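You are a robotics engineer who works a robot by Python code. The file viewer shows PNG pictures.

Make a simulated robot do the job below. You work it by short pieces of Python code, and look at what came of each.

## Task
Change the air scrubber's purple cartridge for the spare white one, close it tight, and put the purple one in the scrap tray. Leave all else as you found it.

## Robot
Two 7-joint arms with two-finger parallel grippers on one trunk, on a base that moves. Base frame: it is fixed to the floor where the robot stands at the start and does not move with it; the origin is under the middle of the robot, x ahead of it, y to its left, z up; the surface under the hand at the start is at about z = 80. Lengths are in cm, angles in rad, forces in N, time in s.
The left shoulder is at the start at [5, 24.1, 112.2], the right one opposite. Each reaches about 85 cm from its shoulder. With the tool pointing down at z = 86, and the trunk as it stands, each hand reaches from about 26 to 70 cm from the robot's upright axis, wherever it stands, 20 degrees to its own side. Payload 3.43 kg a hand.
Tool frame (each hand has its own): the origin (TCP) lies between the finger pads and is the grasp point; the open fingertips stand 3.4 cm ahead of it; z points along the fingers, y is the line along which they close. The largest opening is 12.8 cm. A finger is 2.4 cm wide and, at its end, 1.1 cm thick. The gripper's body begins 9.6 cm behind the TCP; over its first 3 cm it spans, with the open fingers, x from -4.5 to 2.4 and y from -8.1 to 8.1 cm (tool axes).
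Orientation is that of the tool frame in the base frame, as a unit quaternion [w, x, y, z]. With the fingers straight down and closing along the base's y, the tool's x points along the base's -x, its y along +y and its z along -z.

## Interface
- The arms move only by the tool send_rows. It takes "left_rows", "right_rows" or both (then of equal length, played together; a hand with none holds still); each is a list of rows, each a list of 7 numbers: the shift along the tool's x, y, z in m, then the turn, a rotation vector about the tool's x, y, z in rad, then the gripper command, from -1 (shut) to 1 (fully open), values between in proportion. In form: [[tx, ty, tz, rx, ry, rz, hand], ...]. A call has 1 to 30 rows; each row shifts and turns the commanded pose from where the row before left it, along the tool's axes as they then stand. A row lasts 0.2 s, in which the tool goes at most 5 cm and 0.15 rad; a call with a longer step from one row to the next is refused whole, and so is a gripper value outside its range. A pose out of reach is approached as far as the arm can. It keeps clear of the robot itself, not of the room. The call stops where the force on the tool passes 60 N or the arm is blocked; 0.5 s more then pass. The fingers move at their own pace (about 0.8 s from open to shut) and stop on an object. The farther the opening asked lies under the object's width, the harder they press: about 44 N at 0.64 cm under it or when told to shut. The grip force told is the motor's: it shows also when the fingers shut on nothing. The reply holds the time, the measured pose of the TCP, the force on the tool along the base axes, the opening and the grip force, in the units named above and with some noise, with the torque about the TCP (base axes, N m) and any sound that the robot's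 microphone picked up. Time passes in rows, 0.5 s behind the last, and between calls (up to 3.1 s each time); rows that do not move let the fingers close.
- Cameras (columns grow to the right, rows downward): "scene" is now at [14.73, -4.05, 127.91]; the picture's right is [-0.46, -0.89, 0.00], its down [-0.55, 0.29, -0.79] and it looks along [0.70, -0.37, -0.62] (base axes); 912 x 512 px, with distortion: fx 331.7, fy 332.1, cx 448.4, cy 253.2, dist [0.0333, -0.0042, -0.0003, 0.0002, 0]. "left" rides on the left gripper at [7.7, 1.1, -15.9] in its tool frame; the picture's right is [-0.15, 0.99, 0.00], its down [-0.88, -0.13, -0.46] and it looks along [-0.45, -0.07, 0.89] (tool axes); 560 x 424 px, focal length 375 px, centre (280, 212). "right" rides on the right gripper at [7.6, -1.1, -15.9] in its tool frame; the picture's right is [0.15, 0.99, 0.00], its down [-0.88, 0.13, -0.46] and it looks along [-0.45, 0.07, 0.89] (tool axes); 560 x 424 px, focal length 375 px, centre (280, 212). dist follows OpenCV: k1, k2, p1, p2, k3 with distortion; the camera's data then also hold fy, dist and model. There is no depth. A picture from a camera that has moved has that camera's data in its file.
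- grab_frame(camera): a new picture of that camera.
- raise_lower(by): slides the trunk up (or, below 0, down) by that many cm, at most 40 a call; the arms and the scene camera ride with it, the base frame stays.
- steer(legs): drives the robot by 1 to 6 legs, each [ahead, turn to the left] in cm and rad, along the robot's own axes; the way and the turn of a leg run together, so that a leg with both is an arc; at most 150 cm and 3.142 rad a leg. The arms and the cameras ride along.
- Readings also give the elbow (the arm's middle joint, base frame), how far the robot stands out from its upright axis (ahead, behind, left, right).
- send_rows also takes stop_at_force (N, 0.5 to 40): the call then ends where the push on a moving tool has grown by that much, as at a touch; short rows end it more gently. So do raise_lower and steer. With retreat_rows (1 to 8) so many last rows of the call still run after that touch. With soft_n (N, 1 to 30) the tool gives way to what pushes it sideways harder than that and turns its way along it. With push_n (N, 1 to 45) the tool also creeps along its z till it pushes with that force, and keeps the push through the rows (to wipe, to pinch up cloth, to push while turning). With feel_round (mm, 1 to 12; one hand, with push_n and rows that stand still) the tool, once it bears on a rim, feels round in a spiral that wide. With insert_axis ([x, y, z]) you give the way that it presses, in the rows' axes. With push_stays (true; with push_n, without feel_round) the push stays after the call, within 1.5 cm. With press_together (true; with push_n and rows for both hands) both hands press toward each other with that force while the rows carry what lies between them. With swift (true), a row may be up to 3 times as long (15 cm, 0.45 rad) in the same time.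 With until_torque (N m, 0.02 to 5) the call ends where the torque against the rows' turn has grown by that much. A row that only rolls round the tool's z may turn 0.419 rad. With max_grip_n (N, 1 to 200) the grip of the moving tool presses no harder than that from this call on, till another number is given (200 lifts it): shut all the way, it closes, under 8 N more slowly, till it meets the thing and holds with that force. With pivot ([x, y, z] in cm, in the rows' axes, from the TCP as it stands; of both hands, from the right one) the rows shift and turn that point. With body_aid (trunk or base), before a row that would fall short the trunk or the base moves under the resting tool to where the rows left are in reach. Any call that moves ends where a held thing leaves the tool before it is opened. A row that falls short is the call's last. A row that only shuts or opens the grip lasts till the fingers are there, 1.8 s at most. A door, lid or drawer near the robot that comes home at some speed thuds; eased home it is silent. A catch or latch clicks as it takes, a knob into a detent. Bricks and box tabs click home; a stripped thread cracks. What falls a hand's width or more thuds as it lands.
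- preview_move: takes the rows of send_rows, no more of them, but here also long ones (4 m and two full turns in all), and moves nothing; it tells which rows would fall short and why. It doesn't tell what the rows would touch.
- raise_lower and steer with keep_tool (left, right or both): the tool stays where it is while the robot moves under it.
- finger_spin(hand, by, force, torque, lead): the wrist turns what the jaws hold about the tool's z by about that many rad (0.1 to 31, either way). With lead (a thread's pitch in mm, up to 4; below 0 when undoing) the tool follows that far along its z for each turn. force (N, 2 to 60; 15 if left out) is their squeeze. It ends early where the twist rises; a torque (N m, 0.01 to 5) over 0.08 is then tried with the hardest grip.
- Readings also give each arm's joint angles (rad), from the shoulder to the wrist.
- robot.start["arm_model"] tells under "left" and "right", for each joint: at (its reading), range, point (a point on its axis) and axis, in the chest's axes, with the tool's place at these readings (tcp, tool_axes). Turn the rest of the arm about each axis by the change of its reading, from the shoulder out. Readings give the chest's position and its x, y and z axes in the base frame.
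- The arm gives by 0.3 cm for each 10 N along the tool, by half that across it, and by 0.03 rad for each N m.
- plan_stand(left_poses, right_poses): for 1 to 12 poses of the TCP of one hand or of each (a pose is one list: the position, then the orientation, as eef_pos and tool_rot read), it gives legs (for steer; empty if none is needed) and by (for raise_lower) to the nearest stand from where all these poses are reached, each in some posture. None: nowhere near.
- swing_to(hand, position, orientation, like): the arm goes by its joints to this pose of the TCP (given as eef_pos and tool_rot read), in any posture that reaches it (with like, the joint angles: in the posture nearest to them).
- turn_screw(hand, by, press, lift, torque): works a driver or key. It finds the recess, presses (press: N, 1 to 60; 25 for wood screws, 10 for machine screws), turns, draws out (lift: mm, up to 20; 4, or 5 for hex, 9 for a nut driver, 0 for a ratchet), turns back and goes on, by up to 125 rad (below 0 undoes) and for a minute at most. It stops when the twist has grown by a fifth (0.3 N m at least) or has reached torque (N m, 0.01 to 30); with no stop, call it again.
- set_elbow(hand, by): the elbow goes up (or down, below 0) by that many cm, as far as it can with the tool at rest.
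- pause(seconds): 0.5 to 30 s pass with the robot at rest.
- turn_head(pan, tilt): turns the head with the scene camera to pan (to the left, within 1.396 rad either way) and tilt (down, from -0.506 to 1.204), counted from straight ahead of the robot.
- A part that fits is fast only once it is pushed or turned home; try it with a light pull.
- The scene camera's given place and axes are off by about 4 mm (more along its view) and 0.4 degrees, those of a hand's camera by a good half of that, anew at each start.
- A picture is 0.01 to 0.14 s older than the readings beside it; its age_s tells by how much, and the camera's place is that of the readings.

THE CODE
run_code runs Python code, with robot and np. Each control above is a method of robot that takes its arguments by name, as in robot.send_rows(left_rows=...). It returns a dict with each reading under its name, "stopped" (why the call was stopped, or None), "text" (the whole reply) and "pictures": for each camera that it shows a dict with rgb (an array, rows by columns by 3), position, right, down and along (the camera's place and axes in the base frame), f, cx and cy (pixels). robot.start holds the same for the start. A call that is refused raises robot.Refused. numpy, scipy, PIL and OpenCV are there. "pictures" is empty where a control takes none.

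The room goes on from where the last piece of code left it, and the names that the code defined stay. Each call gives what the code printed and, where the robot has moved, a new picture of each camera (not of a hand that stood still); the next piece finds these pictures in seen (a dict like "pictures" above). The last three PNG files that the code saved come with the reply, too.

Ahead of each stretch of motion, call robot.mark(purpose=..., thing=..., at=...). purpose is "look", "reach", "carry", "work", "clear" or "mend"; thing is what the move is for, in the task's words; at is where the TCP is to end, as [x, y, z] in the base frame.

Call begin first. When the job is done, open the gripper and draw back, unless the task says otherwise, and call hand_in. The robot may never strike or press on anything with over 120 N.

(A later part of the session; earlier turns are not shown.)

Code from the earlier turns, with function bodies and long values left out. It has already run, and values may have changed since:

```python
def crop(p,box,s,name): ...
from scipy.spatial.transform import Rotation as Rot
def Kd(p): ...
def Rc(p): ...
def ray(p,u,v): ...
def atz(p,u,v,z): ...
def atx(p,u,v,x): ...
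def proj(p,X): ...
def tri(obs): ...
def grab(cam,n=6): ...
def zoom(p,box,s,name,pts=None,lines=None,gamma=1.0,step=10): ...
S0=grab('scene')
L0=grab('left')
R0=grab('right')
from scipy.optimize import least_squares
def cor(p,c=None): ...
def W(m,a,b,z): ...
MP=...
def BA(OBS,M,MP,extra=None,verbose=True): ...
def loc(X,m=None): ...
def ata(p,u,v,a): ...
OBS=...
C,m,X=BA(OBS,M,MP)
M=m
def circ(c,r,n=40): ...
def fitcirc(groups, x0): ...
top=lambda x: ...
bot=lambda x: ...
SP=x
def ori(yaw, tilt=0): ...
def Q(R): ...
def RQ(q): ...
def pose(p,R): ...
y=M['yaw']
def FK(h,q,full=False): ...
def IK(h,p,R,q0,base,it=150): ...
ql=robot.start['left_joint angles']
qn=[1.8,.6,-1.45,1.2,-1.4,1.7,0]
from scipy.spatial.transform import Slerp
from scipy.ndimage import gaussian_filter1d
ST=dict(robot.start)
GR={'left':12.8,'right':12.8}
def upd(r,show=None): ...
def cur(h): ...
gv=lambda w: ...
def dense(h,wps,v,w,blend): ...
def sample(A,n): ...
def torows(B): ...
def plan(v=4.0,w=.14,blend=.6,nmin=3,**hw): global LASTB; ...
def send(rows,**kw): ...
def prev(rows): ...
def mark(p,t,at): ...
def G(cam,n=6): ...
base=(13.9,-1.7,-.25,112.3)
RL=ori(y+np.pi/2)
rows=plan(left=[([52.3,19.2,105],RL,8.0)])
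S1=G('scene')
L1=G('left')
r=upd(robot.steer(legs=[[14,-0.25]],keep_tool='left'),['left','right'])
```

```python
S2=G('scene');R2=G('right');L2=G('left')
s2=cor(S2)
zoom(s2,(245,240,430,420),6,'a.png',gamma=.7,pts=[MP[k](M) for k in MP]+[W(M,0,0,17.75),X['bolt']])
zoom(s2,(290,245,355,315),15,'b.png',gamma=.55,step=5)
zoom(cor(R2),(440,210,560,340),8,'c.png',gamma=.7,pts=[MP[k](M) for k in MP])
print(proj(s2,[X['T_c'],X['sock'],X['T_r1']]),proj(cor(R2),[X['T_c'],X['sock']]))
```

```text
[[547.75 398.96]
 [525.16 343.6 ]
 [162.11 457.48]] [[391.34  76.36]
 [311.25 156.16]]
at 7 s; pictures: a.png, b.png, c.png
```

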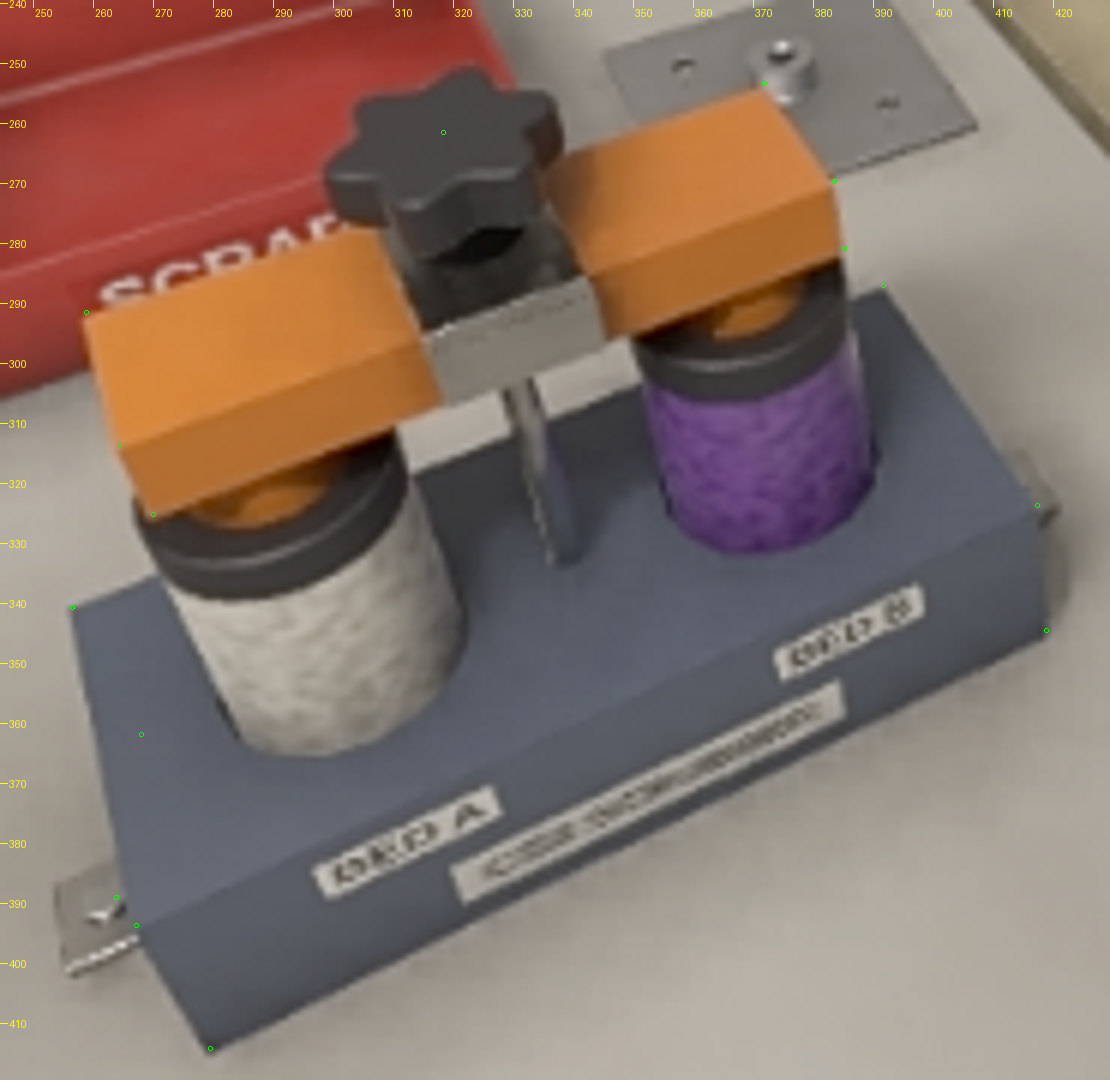

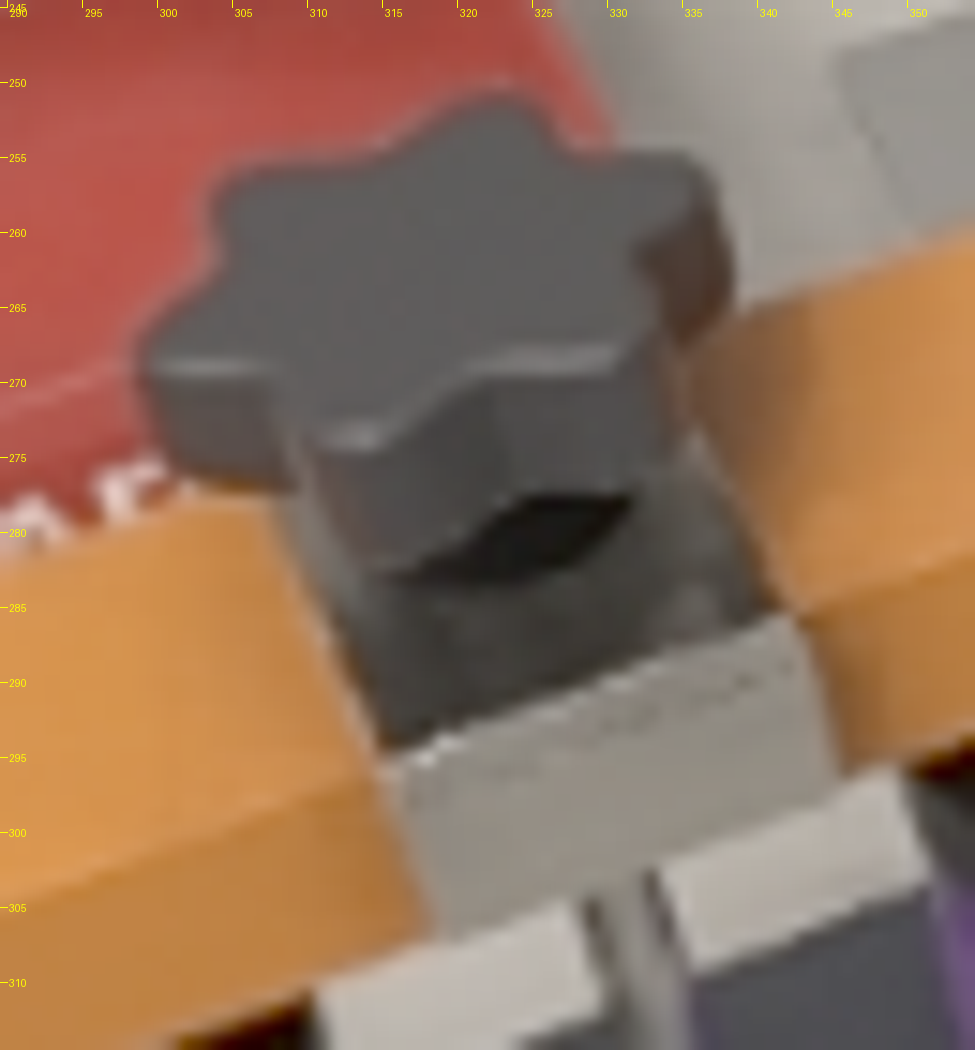

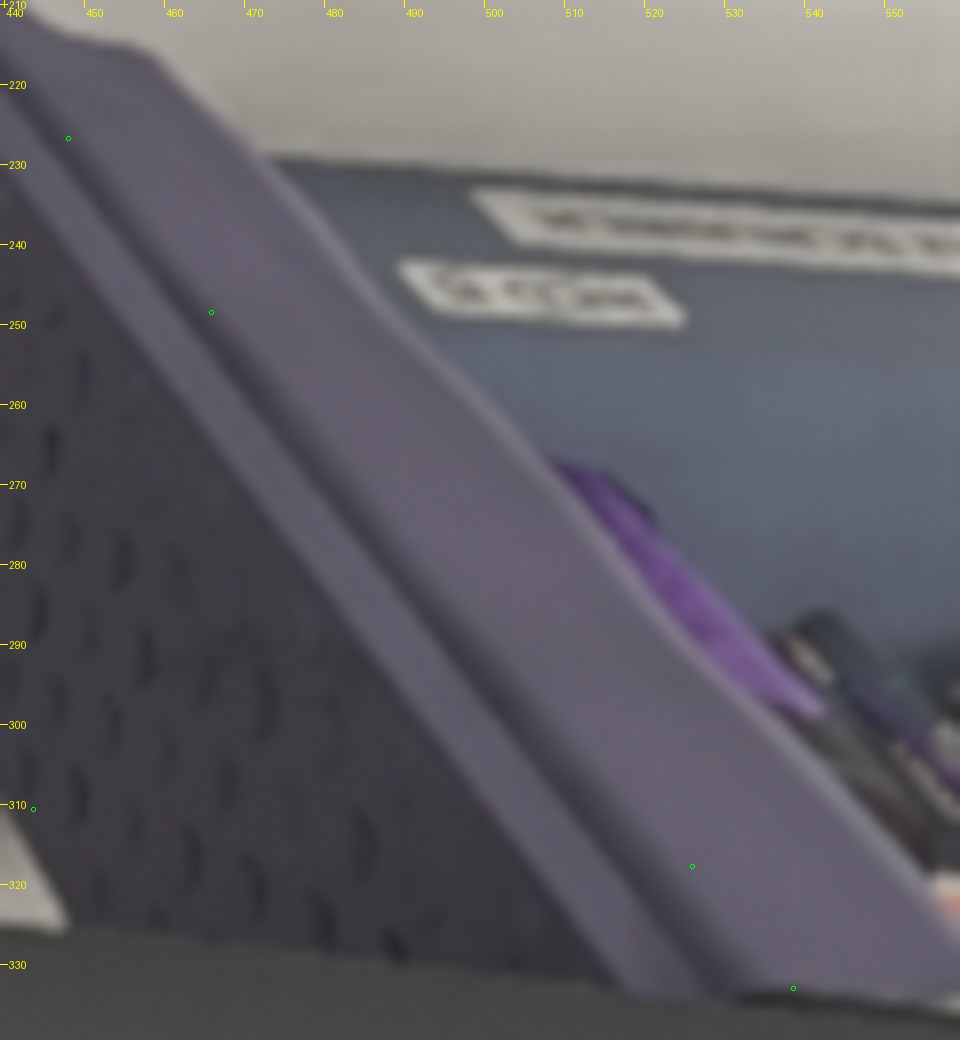

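```python
M['nz']=17.75;MP['nut']=lambda m:W(m,0,0,m['nz'])
OBS+=[(L1,'b2',289.3,185.2),(L1,'T_p',297.8,169.8),(L1,'T_r2',152.7,96),(L1,'g2',104.3,84.3),
(S2,'FBL',279.3,415),(S2,'FTL',267.3,394.5),(S2,'BTL',256,340.8),(S2,'BTR',391.8,287.3),(S2,'FTR',417.5,324.3),(S2,'FBR',419,345.3),
(S2,'dBL',258.2,292),(S2,'dBR',371.5,254),(S2,'dFL',264,314),(S2,'dFR',383.3,270.2),(S2,'eFL',269.5,326),(S2,'eFR',385,281.6),(S2,'nut',317.8,262.3),(S0,'nut',393.9,196.7)]
C,m,X=BA(OBS,M,MP);CAL=C;M=m;s2=cor(S2);y=M['yaw']
for uv in [(298.5,268),(312,274.5),(331.5,268),(337,256),(323,250.5),(304,256.3)]:
    l=loc(atz(s2,*uv,M['z']+M['nz']));print(l,np.hypot(*l[:2]),np.degrees(np.arctan2(l[1],l[0])))
base=(13.8,-1.76,-.249,112.1)
RR=ori(y-np.pi/2);pn=W(M,0,0,25)
qg,e=IK('right',pn,RR,qn,base);print(qg,e,pn)
def FKw(h,q):
    P,T,pts,_=FK(h,q,True);Rb=Rot.from_euler('z',base[2]).as_matrix();o=np.array([base[0],base[1],base[3]])
    return Rb@P+o,Rb@T,pts@Rb.T+o
q0=np.array(ST['right_joint angles'])
for s in np.linspace(0,1,11):
    P,T,pts=FKw('right',q0+(qg-q0)*s);print(round(s,1),P,T[:,2],'elbow',pts[3])
```

```text
{'x': (np.float64(59.725), np.float64(0.1)), 'y': (np.float64(-18.833), np.float64(0.1)), 'z': (np.float64(84.93), np.float64(0.22)), 'yaw': (np.float64(-0.181), np.float64(0.0)), 'hl': (np.float64(9.988), np.float64(0.04)), 'hw': (np.float64(4.504), np.float64(0.05)), 'h': (np.float64(4.878), np.float64(0.06)), 'dw': (np.float64(1.998), np.float64(0.05)), 'dl': (np.float64(6.983), np.float64(0.03)), 'dz': (np.float64(14.74), np.float64(0.08)), 'dh': (np.float64(1.958), np.float64(0.07)), 'nz': (np.float64(17.698), np.float64(0.11))}
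scene [ 0.32 -0.12  0.55] [-0.03  0.42 -0.05]
left [0.09 0.04 0.03] [-0.14  0.09  0.06]
right [0.1  0.03 0.05] [ 0.    0.07 -0.01]
[('s', 'FBR', 0.2), ('l', 'FBR', 0.5), ('r', 'FBR', 0.6), ('s', 'FTR', 0.5), ('l', 'FTR', 0.1), ('r', 'FTR', 0.5), ('s', 'FBL', 0.1), ('l', 'FBL', 0.2), ('s', 'FTL', 0.4), ('l', 'FTL', 0.2), ('s', 'BTL', 0.1), ('s', 'BTR', 0.4), ('s', 'bolt', 0.1), ('l', 'bolt', 0.1), ('s', 'T_c', 0.3), ('r', 'T_c', 0.2), ('s', 'T_r1', 0.1), ('l', 'T_r1', 0.1), ('s', 'T_r2', 0.6), ('l', 'T_r2', 0.3), ('s', 'g1', 0.2), ('l', 'g1', 0.1), ('s', 'g2', 0.7), ('l', 'g2', 0.6), ('s', 'sock', 0.1), ('r', 'sock', 0.1), ('s', 'b2', 0.6), ('l', 'b2', 0.1), ('s', 'T_p', 0.4), ('l', 'T_p', 0.3), ('s', 'dBL', 0.1), ('s', 'dBR', 0.4), ('s', 'dFL', 0.5), ('s', 'dFR', 0.1), ('s', 'eFL', 0.2), ('s', 'eFR', 0.0), ('l', 'b2', 0.7), ('l', 'T_p', 0.6), ('l', 'T_r2', 0.3), ('l', 'g2', 0.6), ('s', 'FBL', 0.2), ('s', 'FTL', 0.4), ('s', 'BTL', 0.4), ('s', 'BTR', 0.2), ('s', 'FTR', 0.2), ('s', 'FBR', 0.2), ('s', 'dBL', 0.2), ('s', 'dBR', 0.2), ('s', 'dFL', 0.2), ('s', 'dFR', 0.1), ('s', 'eFL', 0.2), ('s', 'eFR', 0.1), ('s', 'nut', 0.2), ('s', 'nut', 0.3)]
[ 0.08  2.16 17.7 ] 2.158792937891004 87.8851600596558
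[-1.86  1.14 17.7 ] 2.178374205964676 148.50597248644664
[-1.88 -1.03 17.7 ] 2.1428089666098367 -151.19770701555146
[-0.02 -2.24 17.7 ] 2.2364629041375674 -90.50275902212887
[ 1.94 -1.11 17.7 ] 2.232390085983139 -29.90770940988717
[ 1.96  1.12 17.7 ] 2.2591342149336624 29.669406072717482
[ 1.94  0.23 -1.43  1.23 -1.29  1.89 -0.57] 0.0 [ 59.73 -18.83 109.93]
0.0 [ 36.81 -47.13 108.46] [ 0.  0. -1.] elbow [  8.56 -54.48 124.66]
0.1 [ 36.48 -49.9  107.1 ] [ 0.09  0.16 -0.98] elbow [  6.32 -55.83 119.62]
0.2 [ 37.48 -50.89 104.84] [ 0.16  0.31 -0.94] elbow [  6.41 -56.71 114.29]
0.3 [ 40.02 -49.95 102.53] [ 0.2   0.46 -0.87] elbow [  8.78 -57.08 109.52]
0.4 [ 43.79 -47.16 100.97] [ 0.18  0.57 -0.8 ] elbow [ 13.08 -56.84 106.07]
0.5 [ 48.05 -42.81 100.61] [ 0.12  0.63 -0.76] elbow [ 18.66 -55.9  104.51]
0.6 [ 52.02 -37.41 101.44] [ 0.04  0.64 -0.76] elbow [ 24.74 -54.14 105.09]
0.7 [ 55.13 -31.63 103.09] [-0.04  0.58 -0.81] elbow [ 30.46 -51.49 107.76]
0.8 [ 57.26 -26.21 105.13] [-0.09  0.45 -0.89] elbow [ 35.09 -47.91 112.14]
0.9 [ 58.66 -21.81 107.34] [-0.08  0.25 -0.97] elbow [ 38.05 -43.46 117.63]
1.0 [ 59.73 -18.83 109.93] [ 0.  0. -1.] elbow [ 39.07 -38.24 123.48]
at 7 s; pictures: none, as the robot has not moved
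```

```python
ps=np.array([56.5,-27,112.]);qg,e=IK('right',ps,RR,[1.75,.5,-1.2,1.3,-1.4,1.8,-.6],base);print(qg,e)
for s in np.linspace(0,1,11):
    P,T,pts=FKw('right',q0+(qg-q0)*s);print(round(s,1),P,T[:,2],'elbow',pts[3])
mark('reach','star nut',pn)
try:
    r=upd(robot.swing_to(hand='right',position=[float(v) for v in ps],orientation=[float(v) for v in Q(RR)],like=[float(v) for v in qg]),['right'])
    R3=G('right');zoom(cor(R3),(130,40,430,340),3.5,'a.png',gamma=.7,pts=[MP[k](M) for k in MP],step=20)
except robot.Refused as e: print('refused',e)
```

```text
[ 1.94  0.46 -1.37  1.37 -1.29  1.99 -0.63] 0.0
0.0 [ 36.81 -47.13 108.46] [ 0.  0. -1.] elbow [  8.56 -54.48 124.66]
0.1 [ 36.11 -49.75 107.49] [ 0.08  0.13 -0.99] elbow [  6.28 -55.63 120.32]
0.2 [ 36.53 -50.86 105.71] [ 0.14  0.26 -0.96] elbow [  6.   -56.49 115.67]
0.3 [ 38.3  -50.41 103.83] [ 0.17  0.38 -0.91] elbow [  7.69 -57.02 111.41]
0.4 [ 41.2  -48.51 102.49] [ 0.17  0.48 -0.86] elbow [ 11.11 -57.15 108.19]
0.5 [ 44.72 -45.39 102.11] [ 0.13  0.54 -0.83] elbow [ 15.77 -56.77 106.52]
0.6 [ 48.26 -41.43 102.77] [ 0.07  0.55 -0.83] elbow [ 21.04 -55.8  106.68]
0.7 [ 51.33 -37.11 104.3 ] [ 0.    0.51 -0.86] elbow [ 26.24 -54.12 108.71]
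0.8 [ 53.68 -32.96 106.43] [-0.04  0.39 -0.92] elbow [ 30.72 -51.68 112.41]
0.9 [ 55.36 -29.48 108.97] [-0.04  0.22 -0.97] elbow [ 33.93 -48.44 117.35]
1.0 [ 56.5 -27.  112. ] [ 0.  0. -1.] elbow [ 35.52 -44.45 122.96]
t 11.4 stopped: None {}
  right pos [56.53, -27.0, 112.08] rot [-0.003, 0.768, 0.64, -0.001] F [1.0, 0.2, -0.4] M [0.0, 0.03, 0.04] w 12.82 gf 0.1 q [1.946, 0.456, -1.374, 1.368, -1.286, 1.984, -0.632]
at 11 s; pictures: scene, right, a.png
```

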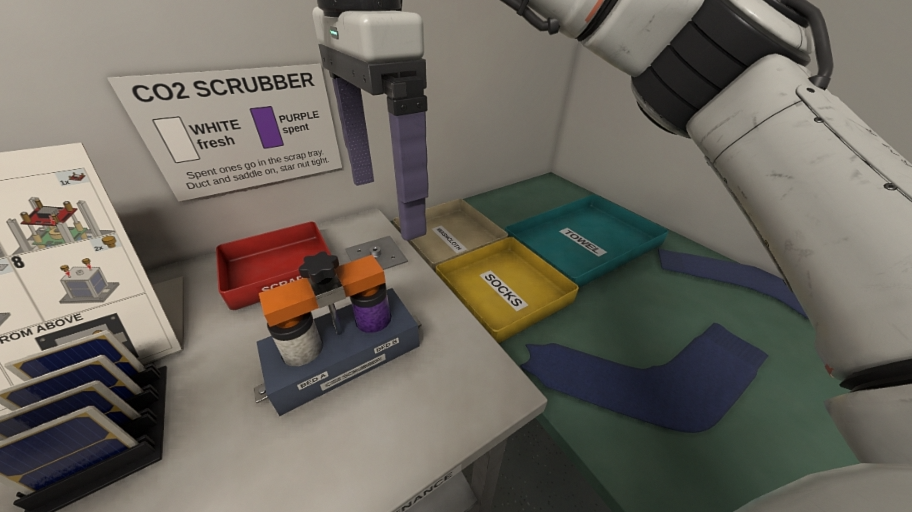

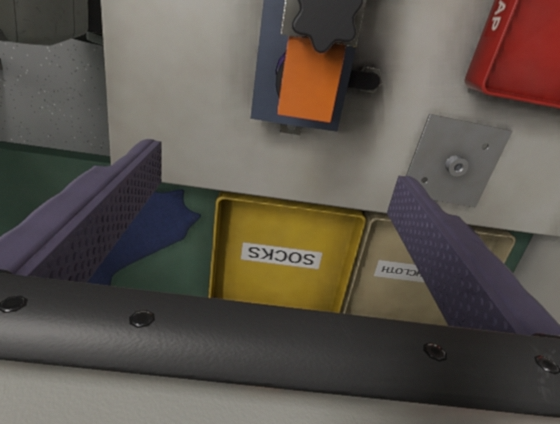

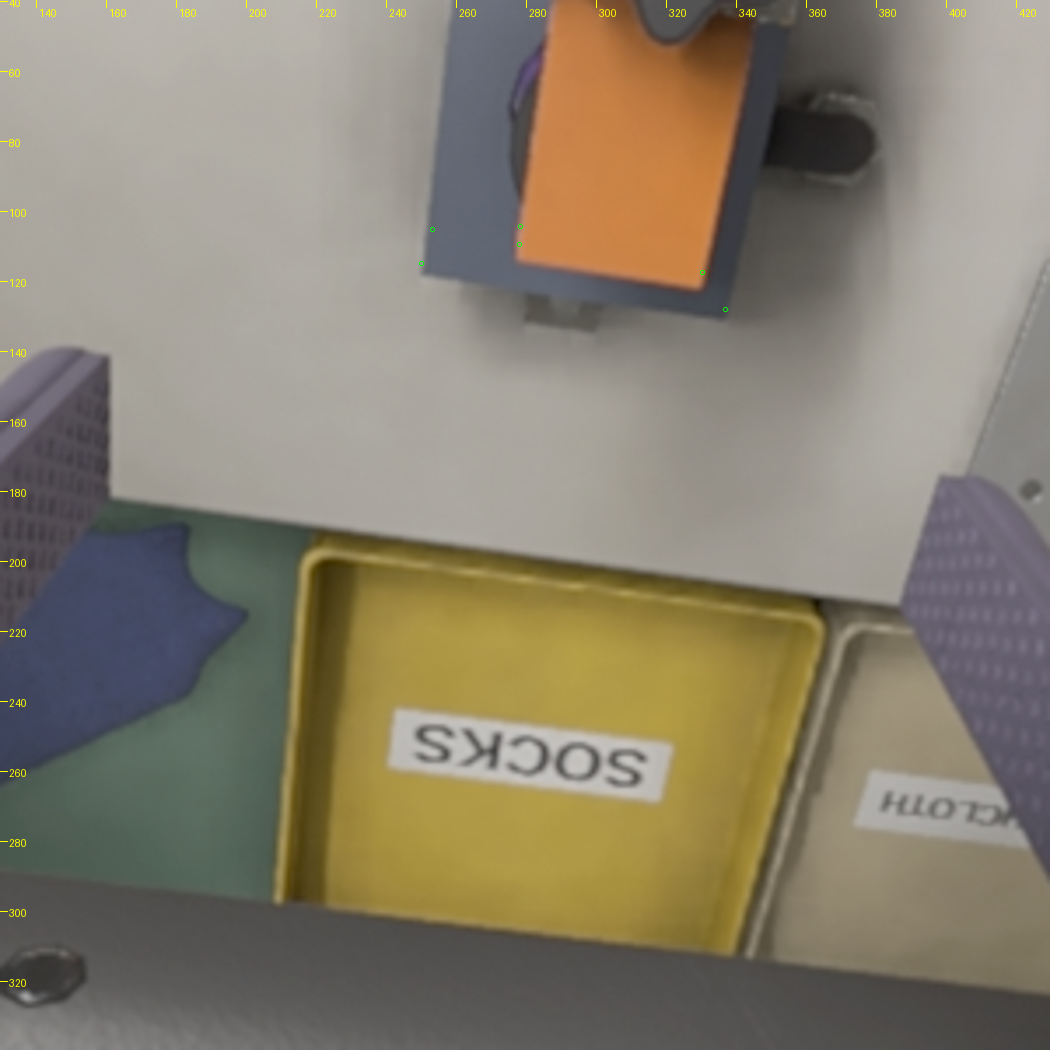

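```python
S3=G('scene')
rows=plan(right=[(W(M,0,-.15,22.6),RR,6.5)],v=3.5);r=send(rows)
R4=G('right');S4=G('scene')
zoom(cor(R4),(160,0,400,260),4.5,'a.png',gamma=.6,pts=[MP[k](M) for k in MP],step=20)
p,R=cur('right');tips=[p+R.apply([sx*1.2,sy*ST['right_grip_width']/2,3.4]) for sx in(-1,1) for sy in(-1,1)]
zoom(cor(S4),(270,190,370,310),9,'b.png',gamma=.6,pts=tips)
print(proj(cor(R4),tips))
```

```text
t 13.1 stopped: None {"right joints allow a turn about the tool's z of": [4.014, -2.443]}
  right pos [59.67, -18.96, 107.46] rot [0.001, 0.768, 0.64, -0.001] F [-0.5, 0.2, -0.7] M [0.01, -0.01, 0.0] w 6.49 gf 0.0 q [2.009, 0.253, -1.62, 1.279, -1.182, 1.752, -0.585]
[[215.8  189.28]
 [328.31 204.35]
 [218.86 148.72]
 [337.24 165.42]]
at 13 s; pictures: scene, right, a.png, b.png
```

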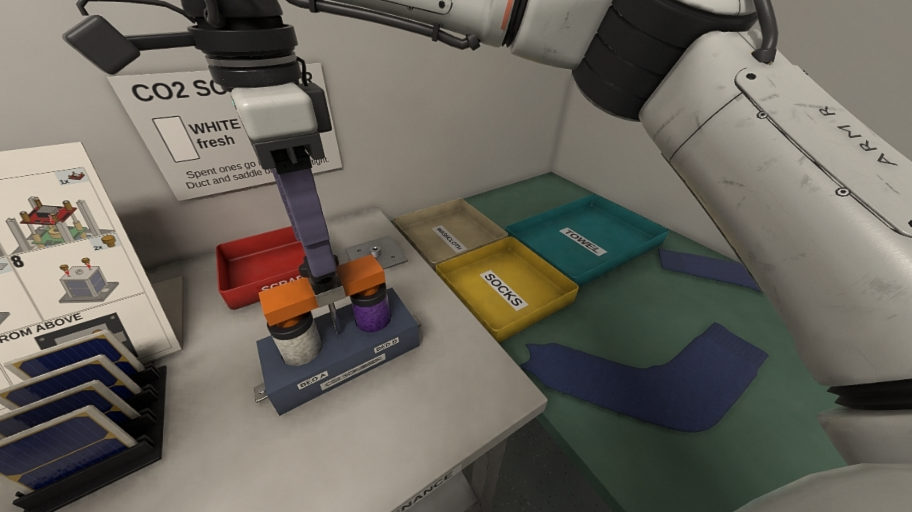

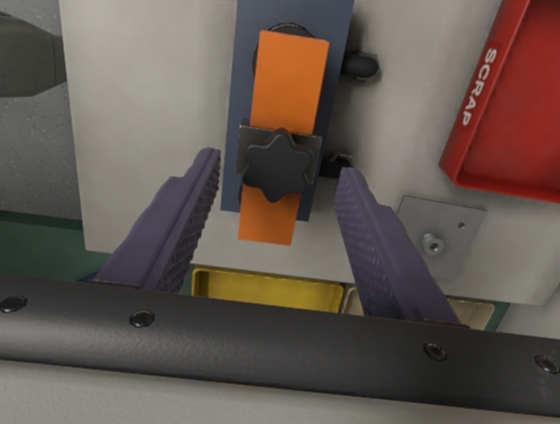

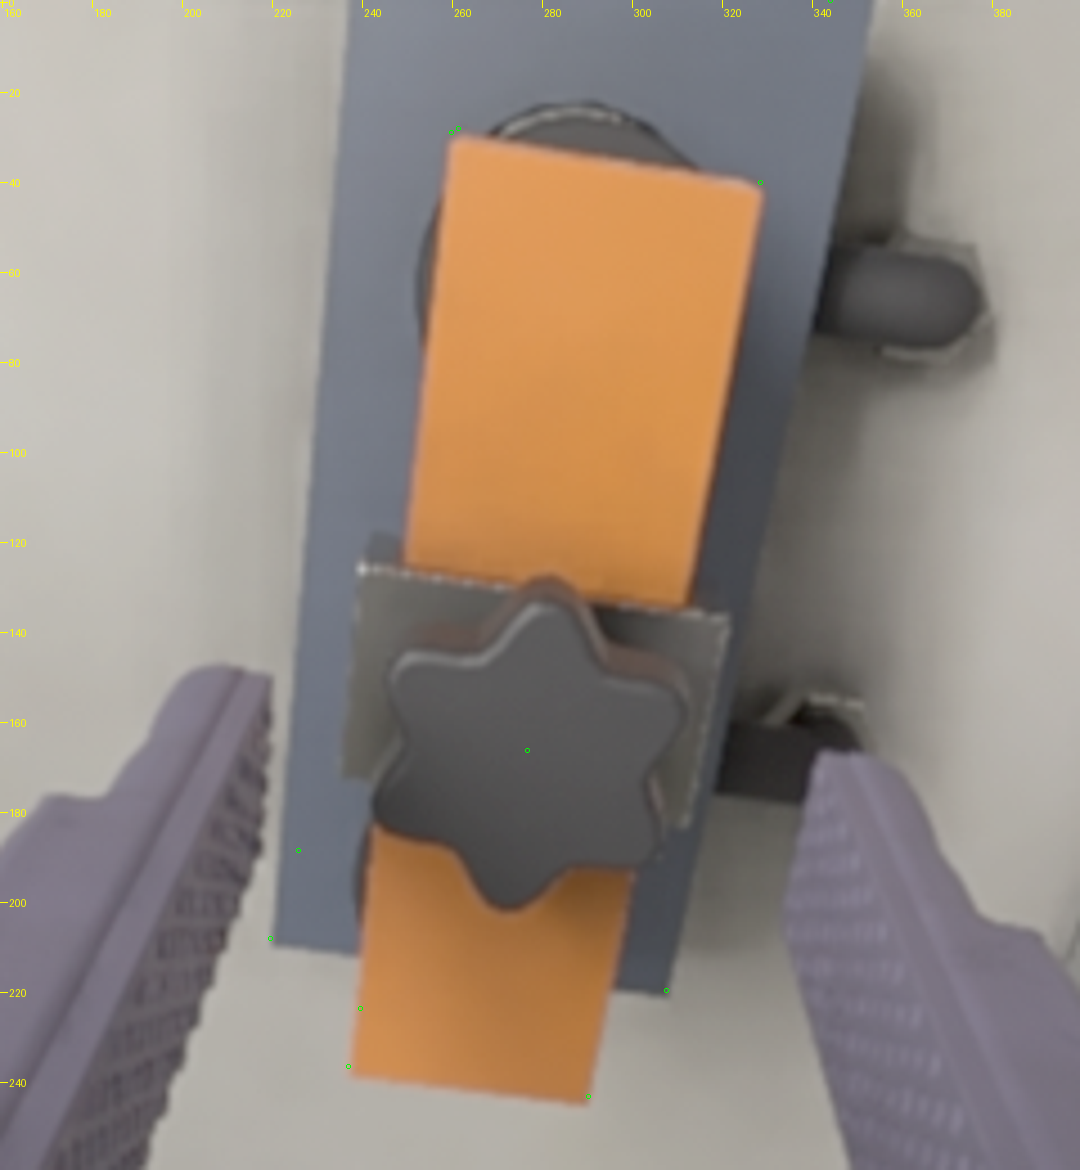

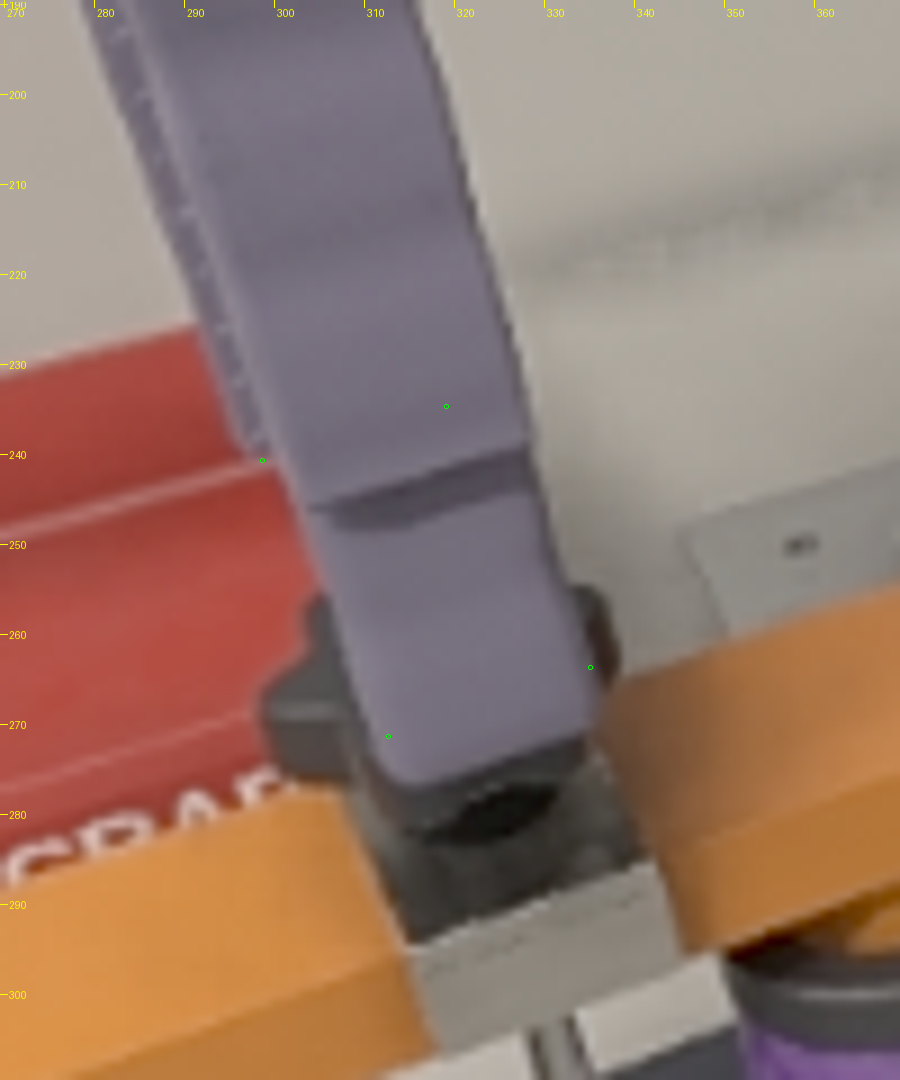

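```python
for i in range(3):
    g=robot.grab_frame(camera='right')['pictures']['right'];print(g['position'],np.round(g['along'],4).tolist())
def camtool(pic,st,h):
    p=np.array(st[h+'_eef_pos']);R=RQ(st[h+'_tool_rot']).as_matrix()
    return R.T@(pic['position']-p),R.T@Rc(pic)
for pic,st in((R4,ST),(R0,robot.start)):
    a,b=camtool(pic,st,'right');print(a,np.round(b.T,4).tolist())
P,T,_=FKw('right',ST['right_joint angles']);print(P,ST['chest position'])
zoom(R4,(195,135,355,225),7,'a.png',gamma=.6)
zoom(R3,(135,125,425,235),4,'b.png',gamma=.6)
zoom(L2,(180,130,390,230),5.5,'c.png',gamma=.6)
```

```text
[ 60.11 -11.05 123.51] [-0.0181, -0.459, -0.8882]
[ 60.11 -11.05 123.51] [-0.0181, -0.459, -0.8882]
[ 60.11 -11.05 123.51] [-0.0181, -0.459, -0.8882]
[  7.81  -0.99 -16.07] [[0.145, 0.9895, 0.0017], [-0.88, 0.1297, -0.4569], [-0.4522, 0.0647, 0.8895]]
[  7.75  -1.31 -16.22] [[0.1468, 0.9891, -0.001], [-0.8806, 0.1303, -0.4555], [-0.4504, 0.0677, 0.8902]]
[ 59.86 -19.08 107.42] [13.69, -1.82, 112.18]
at 13 s; pictures: a.png, b.png, c.png
```

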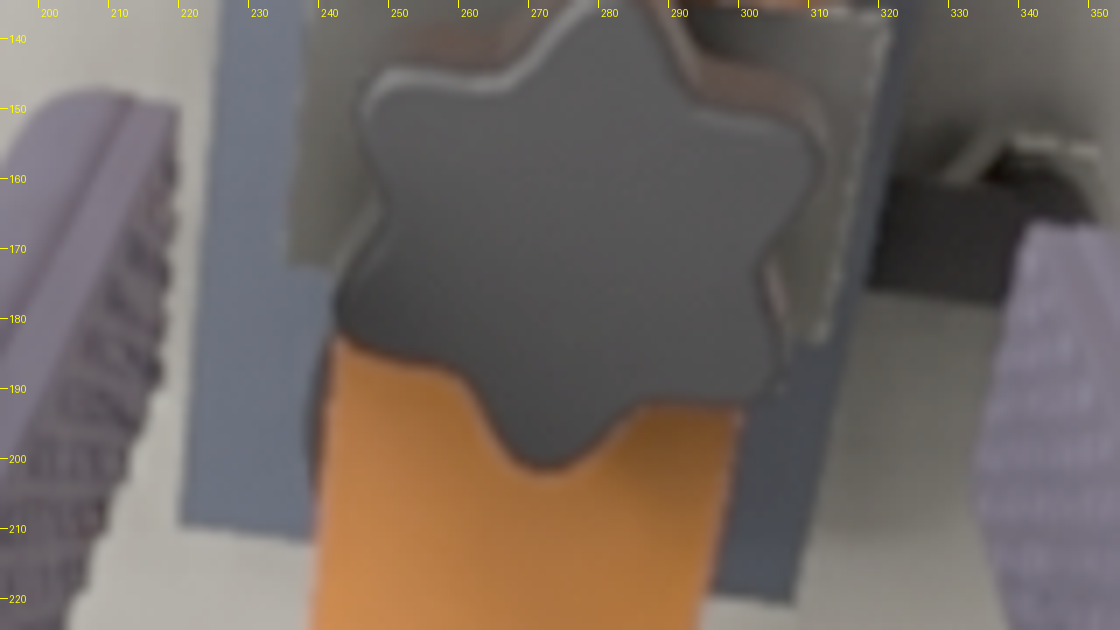

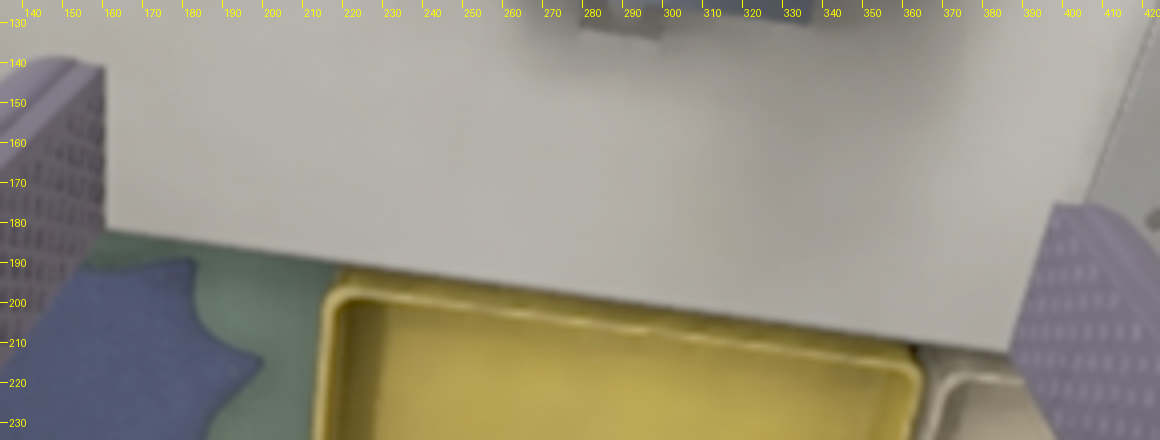

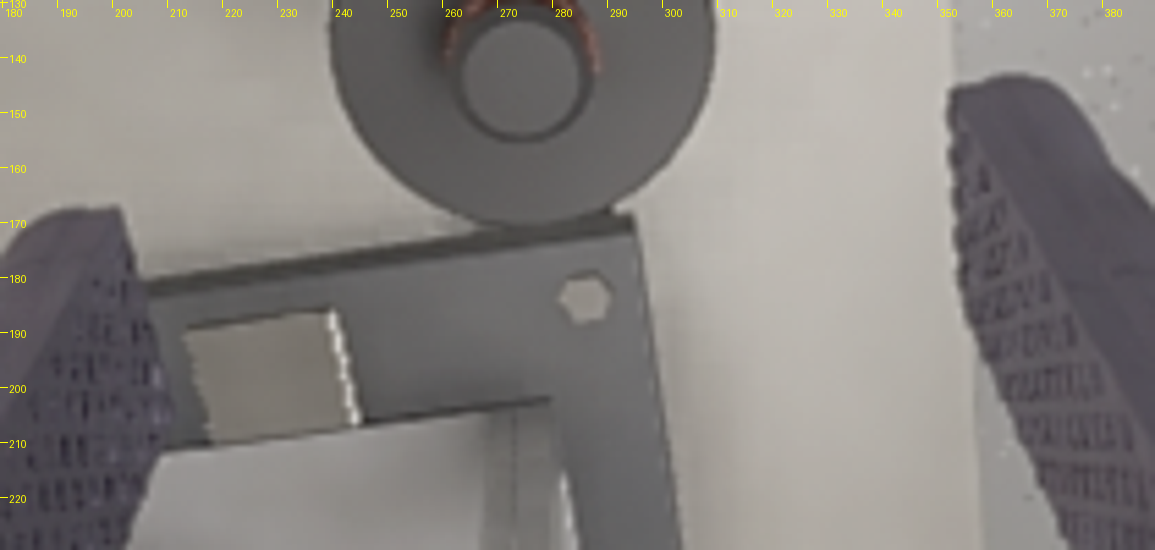

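```python
OBS+=[(R3,'FTR',250.2,117.8),(R3,'BTR',337,130.8),(R3,'dFR',277,114),(R3,'dBR',330.3,122.4),(R3,'sock',200.5,215.3),
(R4,'FTR',220,209.5),(R4,'BTR',307.8,221.2),(R4,'dFR',237.4,238.4),(R4,'dBR',290.3,245.1),(R4,'dFL',259,30),(R4,'dBL',329.2,40.7),(R4,'nut',276.8,168.2),(L2,'b2',285.8,183.8),(L2,'T_p',294.4,168.3)]
C,m,X=BA(OBS,M,MP);CAL=C;M=m;y=M['yaw']
MR={}
for h,lst in dict(right=[(R4,ST),(R0,robot.start)],left=[(L0,robot.start),(L2,ST)]).items():
    A=np.mean([camtool(cor(p),st,h)[1] for p,st in lst],0);U,_,Vt=np.linalg.svd(A);MR[h]=U@Vt
    print(h,[camtool(cor(p),st,h)[0] for p,st in lst])
def toolcam(h,pos):
    return dict(position=np.array(pos),right=MR[h][:,0],down=MR[h][:,1],along=MR[h][:,2],f=374.7,cx=280.,cy=212.)
TO=dict(right=[(6.49,1,-1,220,149.6),(6.49,1,1,341.2,166.5),(6.49,-1,-1,217.6,190.5),(6.49,-1,1,333.2,204.5),(12.82,1,-1,160.6,141),(12.82,1,1,397.8,175.2),(12.82,-1,-1,161,182),(12.82,-1,1,386.5,212)],
        left=[(8,1,-1,201.3,167),(8,1,1,351.8,145.8),(8,-1,-1,211,206),(12.79,1,-1,158.5,173.5),(12.79,1,1,397.8,139.3)])
MT={}
for h in TO:
    f=lambda x:np.r_[np.concatenate([proj(toolcam(h,x[:3]),[sx*x[3],sy*(w/2+x[4]),3.4])[0]-[u,v] for w,sx,sy,u,v in TO[h]]),(x[3]-1.19)/.05,(x[2]+15.9)/.4]
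    s=least_squares(f,[7.6,0,-15.9,1.2,0]);print(h,s.x,np.abs(s.fun).max());MT[h]=s.x[:3]
def tcp(pic):
    p=cor(pic);h=pic['cam'];R=Rc(p)@MR[h].T;return p['position']-R@MT[h],Rot.from_matrix(R)
p,R=tcp(R4);print('tcp by camera',loc(p),'reading',loc(cur('right')[0]),(R*RR.inv()).as_rotvec()*100)
r4=cor(R4)
for uv in [(239,125),(321.5,136.3),(312.8,184),(235.3,172.3)]: print('saddle',loc(atz(r4,*uv,M['z']+15.2)))
print(tri([(r4,239,125),(cor(S2),314.8,295.6)]),loc(tri([(r4,239,125),(cor(S2),314.8,295.6)])[0]),ata(cor(S2),318.7,307.7,-2.6))
```

```text
{'x': (np.float64(59.683), np.float64(0.04)), 'y': (np.float64(-18.933), np.float64(0.04)), 'z': (np.float64(84.797), np.float64(0.18)), 'yaw': (np.float64(-0.181), np.float64(0.0)), 'hl': (np.float64(10.022), np.float64(0.02)), 'hw': (np.float64(4.519), np.float64(0.03)), 'h': (np.float64(4.881), np.float64(0.06)), 'dw': (np.float64(2.034), np.float64(0.02)), 'dl': (np.float64(7.067), np.float64(0.02)), 'dz': (np.float64(14.764), np.float64(0.07)), 'dh': (np.float64(1.94), np.float64(0.07)), 'nz': (np.float64(17.749), np.float64(0.09))}
scene [ 0.4  -0.06  0.5 ] [-0.05  0.48 -0.03]
left [ 0.07 -0.01  0.08] [-0.11  0.02  0.13]
right [0.13 0.11 0.02] [ 0.31 -0.1   0.02]
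[('s', 'FBR', 0.1), ('l', 'FBR', 0.6), ('r', 'FBR', 0.4), ('s', 'FTR', 0.6), ('l', 'FTR', 0.3), ('r', 'FTR', 0.5), ('s', 'FBL', 0.2), ('l', 'FBL', 0.3), ('s', 'FTL', 0.6), ('l', 'FTL', 0.1), ('s', 'BTL', 0.1), ('s', 'BTR', 0.5), ('s', 'bolt', 0.0), ('l', 'bolt', 0.0), ('s', 'T_c', 0.3), ('r', 'T_c', 0.2), ('s', 'T_r1', 0.1), ('l', 'T_r1', 0.0), ('s', 'T_r2', 0.7), ('l', 'T_r2', 0.4), ('s', 'g1', 0.1), ('l', 'g1', 0.1), ('s', 'g2', 0.8), ('l', 'g2', 0.8), ('s', 'sock', 0.2), ('r', 'sock', 0.4), ('s', 'b2', 0.5), ('l', 'b2', 0.2), ('s', 'T_p', 0.4), ('l', 'T_p', 0.5), ('s', 'dBL', 0.7), ('s', 'dBR', 0.2), ('s', 'dFL', 1.1), ('s', 'dFR', 0.4), ('s', 'eFL', 0.6), ('s', 'eFR', 0.4), ('l', 'b2', 0.7), ('l', 'T_p', 0.4), ('l', 'T_r2', 0.5), ('l', 'g2', 0.8), ('s', 'FBL', 0.4), ('s', 'FTL', 0.3), ('s', 'BTL', 0.4), ('s', 'BTR', 0.1), ('s', 'FTR', 0.2), ('s', 'FBR', 0.3), ('s', 'dBL', 0.2), ('s', 'dBR', 0.8), ('s', 'dFL', 0.7), ('s', 'dFR', 0.7), ('s', 'eFL', 0.3), ('s', 'eFR', 0.7), ('s', 'nut', 0.5), ('s', 'nut', 0.2), ('r', 'FTR', 0.5), ('r', 'BTR', 0.6), ('r', 'dFR', 1.3), ('r', 'dBR', 1.7), ('r', 'sock', 0.7), ('r', 'FTR', 0.4), ('r', 'BTR', 0.2), ('r', 'dFR', 0.7), ('r', 'dBR', 0.6), ('r', 'dFL', 0.7), ('r', 'dBL', 1.1), ('r', 'nut', 0.2), ('l', 'b2', 0.7), ('l', 'T_p', 0.9)]
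right [array([  7.73,  -0.85, -16.1 ]), array([  7.66,  -1.16, -16.25])]
left [array([  7.56,   1.22, -15.75]), array([  7.53,   1.12, -15.79])]
right [  7.65  -1.01 -15.98   1.18   0.07] 0.8472784425576094
left [  7.66   1.16 -15.83   1.19   0.09] 0.29916027920370425
tcp by camera [ 0.13  0.04 22.79] reading [-0.01 -0.03 22.66] [-0.36  0.16 -0.17]
saddle [-2.65  1.56 15.2 ]
saddle [ 2.64  1.61 15.2 ]
saddle [ 2.69 -1.72 15.2 ]
saddle [-2.6  -1.64 15.2 ]
(array([ 57.37, -16.87, 100.11]), [0.02, 0.02]) [-2.65  1.61 15.31] [-2.6   1.65 13.25]
at 13 s; pictures: none, as the robot has not moved
```

```python
def sync(h,n=6):
    pic=G(h,n);p,R=tcp(pic);rd=loc(cur(h)[0])
    ST[h+'_eef_pos']=list(p);ST[h+'_tool_rot']=Q(R);print(h,'tcp local',loc(p),'reading',rd,'z axis',np.round(R.apply([0,0,1]),4).tolist());return pic
sync('right',1)
pg=W(M,0.02,0,19.3);mark('reach','star nut',pg)
r=send(plan(right=[(pg,RR,5.6)],v=1.5))
R5=sync('right')
print('nut by camera',loc(atz(cor(R5),*proj(cor(R5),W(M,0,0,M['nz']))[0],M['z']+M['nz'])))
def star(c,ph=0):
    t=np.linspace(0,2*np.pi,121);r=1.92+.3*np.cos(6*(t-y-np.pi/2-ph));return np.array(c)+np.c_[r*np.cos(t),r*np.sin(t),0*t]
zoom(cor(R5),(195,110,365,260),6,'a.png',gamma=.6,lines=[star(W(M,0,0,M['nz']))])
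S5=G('scene');zoom(cor(S5),(280,240,370,330),9,'b.png',gamma=.6)
```

```text
right tcp local [ 0.13  0.04 22.79] reading [-0.01 -0.03 22.66] z axis [-0.0016, -0.0036, -1.0]
t 14.5 stopped: None {"right joints allow a turn about the tool's z of": [4.014, -2.443]}
  right pos [59.63, -19.07, 104.01] rot [0.001, 0.768, 0.64, 0.003] F [-0.3, 0.6, 0.3] M [-0.01, 0.02, -0.02] w 5.82 gf 0.0 q [1.957, 0.286, -1.639, 1.361, -1.22, 1.682, -0.553]
right tcp local [ 0.03 -0.19 19.29] reading [-0.03 -0.14 19.21] z axis [0.0063, 0.0021, -1.0]
nut by camera [ 0.    0.   17.75]
at 14 s; pictures: scene, right, a.png, b.png
```

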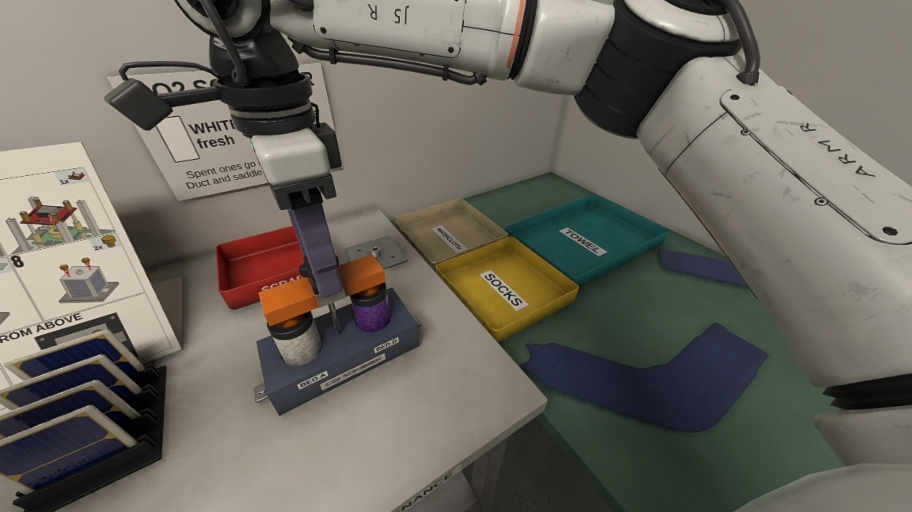

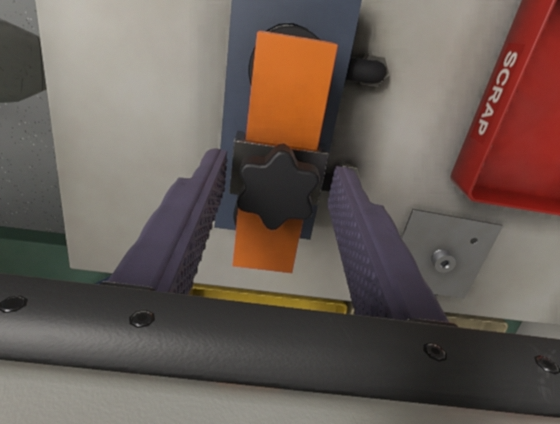

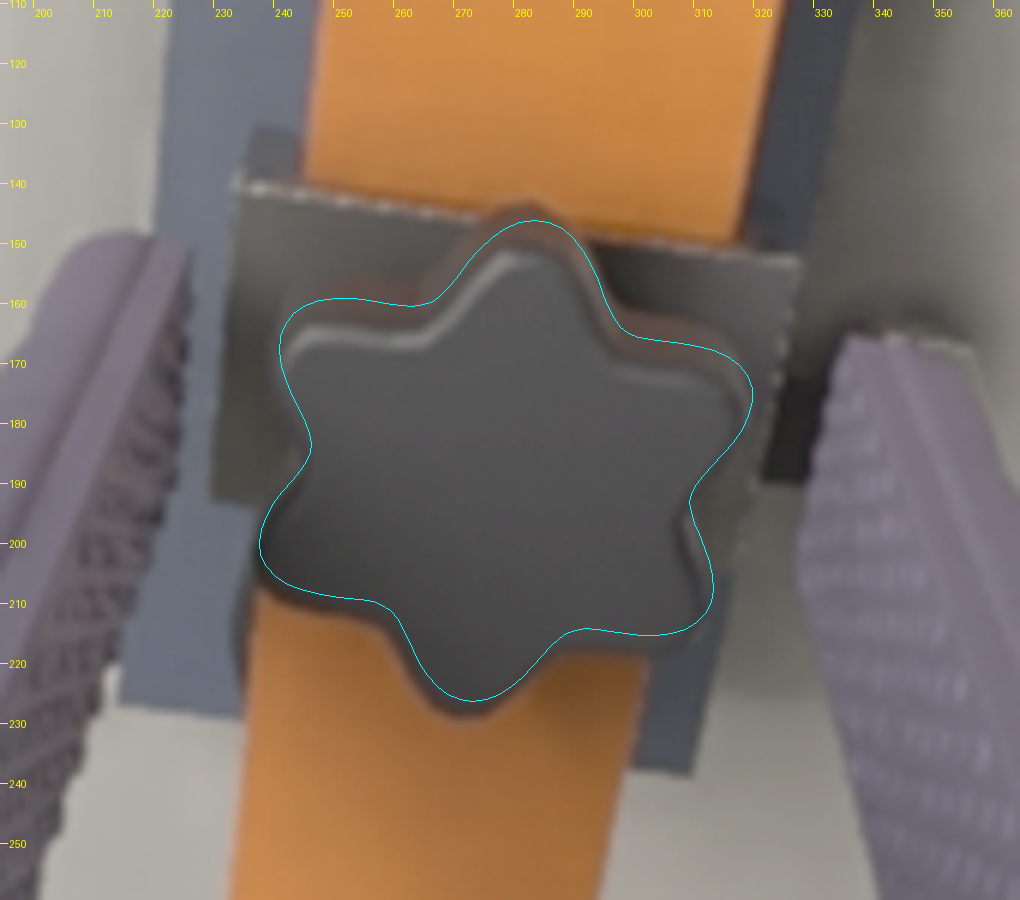

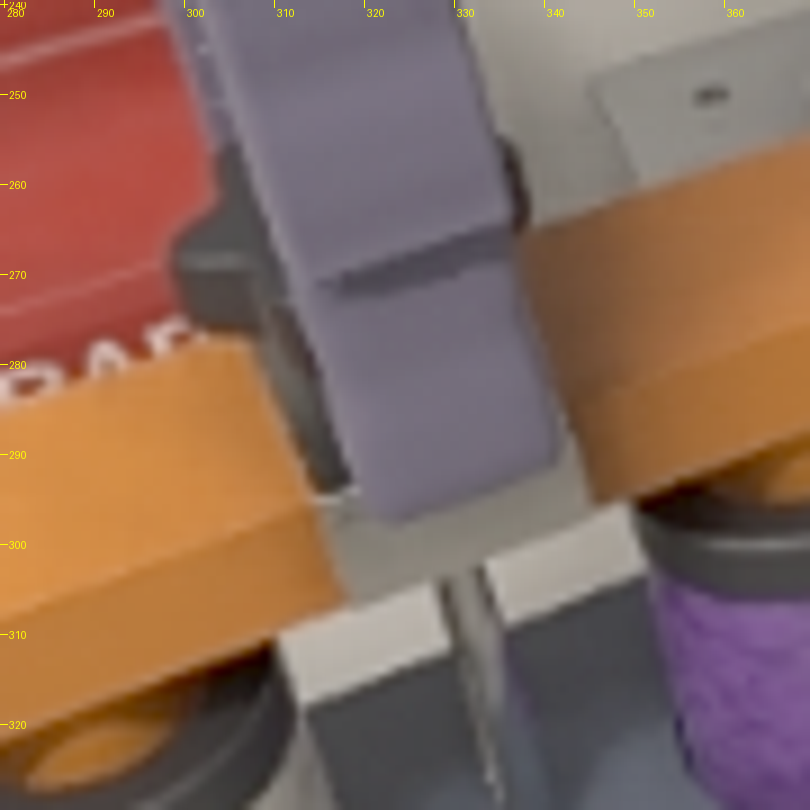

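```python
def intool(h,u,v,z): return atz(toolcam(h,MT[h]),u,v,z)
def pnp(pic,obs,sp=.12,sr=.004):
    p0=cor(pic)
    def mk(x):
        q=dict(p0);q['position']=p0['position']+x[:3];q['right'],q['down'],q['along']=(Rot.from_rotvec(x[3:]).as_matrix()@Rc(p0)).T;return q
    f=lambda x:np.r_[np.concatenate([(proj(mk(x),MP[n](M) if isinstance(n,str) else n)[0]-[u,v])/.6 for n,u,v in obs]),x[:3]/sp,x[3:]/sr]
    s=least_squares(f,np.zeros(6));q=mk(s.x);h=pic['cam'];R=Rc(q)@MR[h].T;p=q['position']-R@MT[h]
    print('pnp tcp',loc(p),'z',np.round(R[:,2],4).tolist(),'res',round(np.abs(s.fun[:-6]).max()*.6,2));return q,p,Rot.from_matrix(R)
print(intool('right',277.7,190.3,1.5))
q5,p5,Rr5=pnp(R5,[('nut',277.7,190.3),('FTR',214,226.8),('BTR',309.8,239),(W(M,-2.63,1.6,15.25),233.7,140),(W(M,2.65,1.6,15.25),328,152.7),(W(M,-2.63,-1.64,15.25),229.6,193)])
```

```text
[ 0.1  -0.05  1.5 ]
pnp tcp [ 0.05 -0.04 19.38] z [0.0078, 0.0022, -1.0] res 0.56
at 14 s; pictures: none, as the robot has not moved
```

```python
mark('work','star nut',W(M,0,0,19.8))
r=upd(robot.finger_spin(hand='right',by=-12.57,force=25,torque=2.0,lead=-2.0),['right']);print(r['text'])
R6=G('right');S6=G('scene')
zoom(cor(R6),(195,110,365,270),6,'a.png',gamma=.6)
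zoom(cor(S6),(280,230,370,330),9,'b.png',gamma=.6,lines=[star(W(M,0,0,M['nz']))])
```

```text
t 54.5 stopped: None {'left_mean force': [0.0, 0.25, -0.1], 'right_mean force': [-0.7, -0.38, -1.96], 'fingers rolled': -12.566, 'strokes': 6}
  right pos [59.69, -18.93, 104.5] rot [-0.001, 0.766, 0.643, 0.004] F [-0.1, 0.2, 0.0] M [-0.02, -0.04, 0.03] w 6.03 gf 0.0 q [1.881, 0.286, -1.51, 1.358, -1.306, 1.765, -0.536]
t: 54.5
left_eef_pos: [52.1, 19.21, 104.82]
left_tool_rot: [0.0, -0.639, 0.769, 0.001]
left_wrist_force: [-0.3, 0.5, -0.1]
left_mean force: [0.0, 0.25, -0.1]
left_moment: [0.04, 0.0, 0.04]
left_grip_width: 8.0
left_grasp_force: 0.1
left_joint angles: [2.15, 1.232, -1.616, 2.168, -1.117, 1.871, -0.504]
left_elbow: [41.56, 45.52, 118.93]
right_eef_pos: [59.69, -18.93, 104.5]
right_tool_rot: [-0.001, 0.766, 0.643, 0.004]
right_wrist_force: [-0.1, 0.2, 0.0]
right_mean force: [-0.7, -0.38, -1.96]
right_moment: [-0.02, -0.04, 0.03]
right_grip_width: 6.03
right_grasp_force: 0.0
right_joint angles: [1.881, 0.286, -1.51, 1.358, -1.306, 1.765, -0.536]
right_elbow: [38.73, -39.83, 121.23]
trunk travel left (down, up): [-29.3, 10.8]
robot x, y, heading: [14.17, -1.62, -0.251]
stands out: [55.3, 28.0, 58.9, 37.2]
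chest position: [13.74, -1.65, 112.22]
chest axes: [[0.9694, -0.2456, 0.0], [0.2456, 0.9694, 0.0], [0.0, 0.0, 1.0]]
head pan, tilt: [-0.482, 0.663]
fingers rolled: -12.566
strokes: 6
at 54 s; pictures: scene, right, a.png, b.png
```

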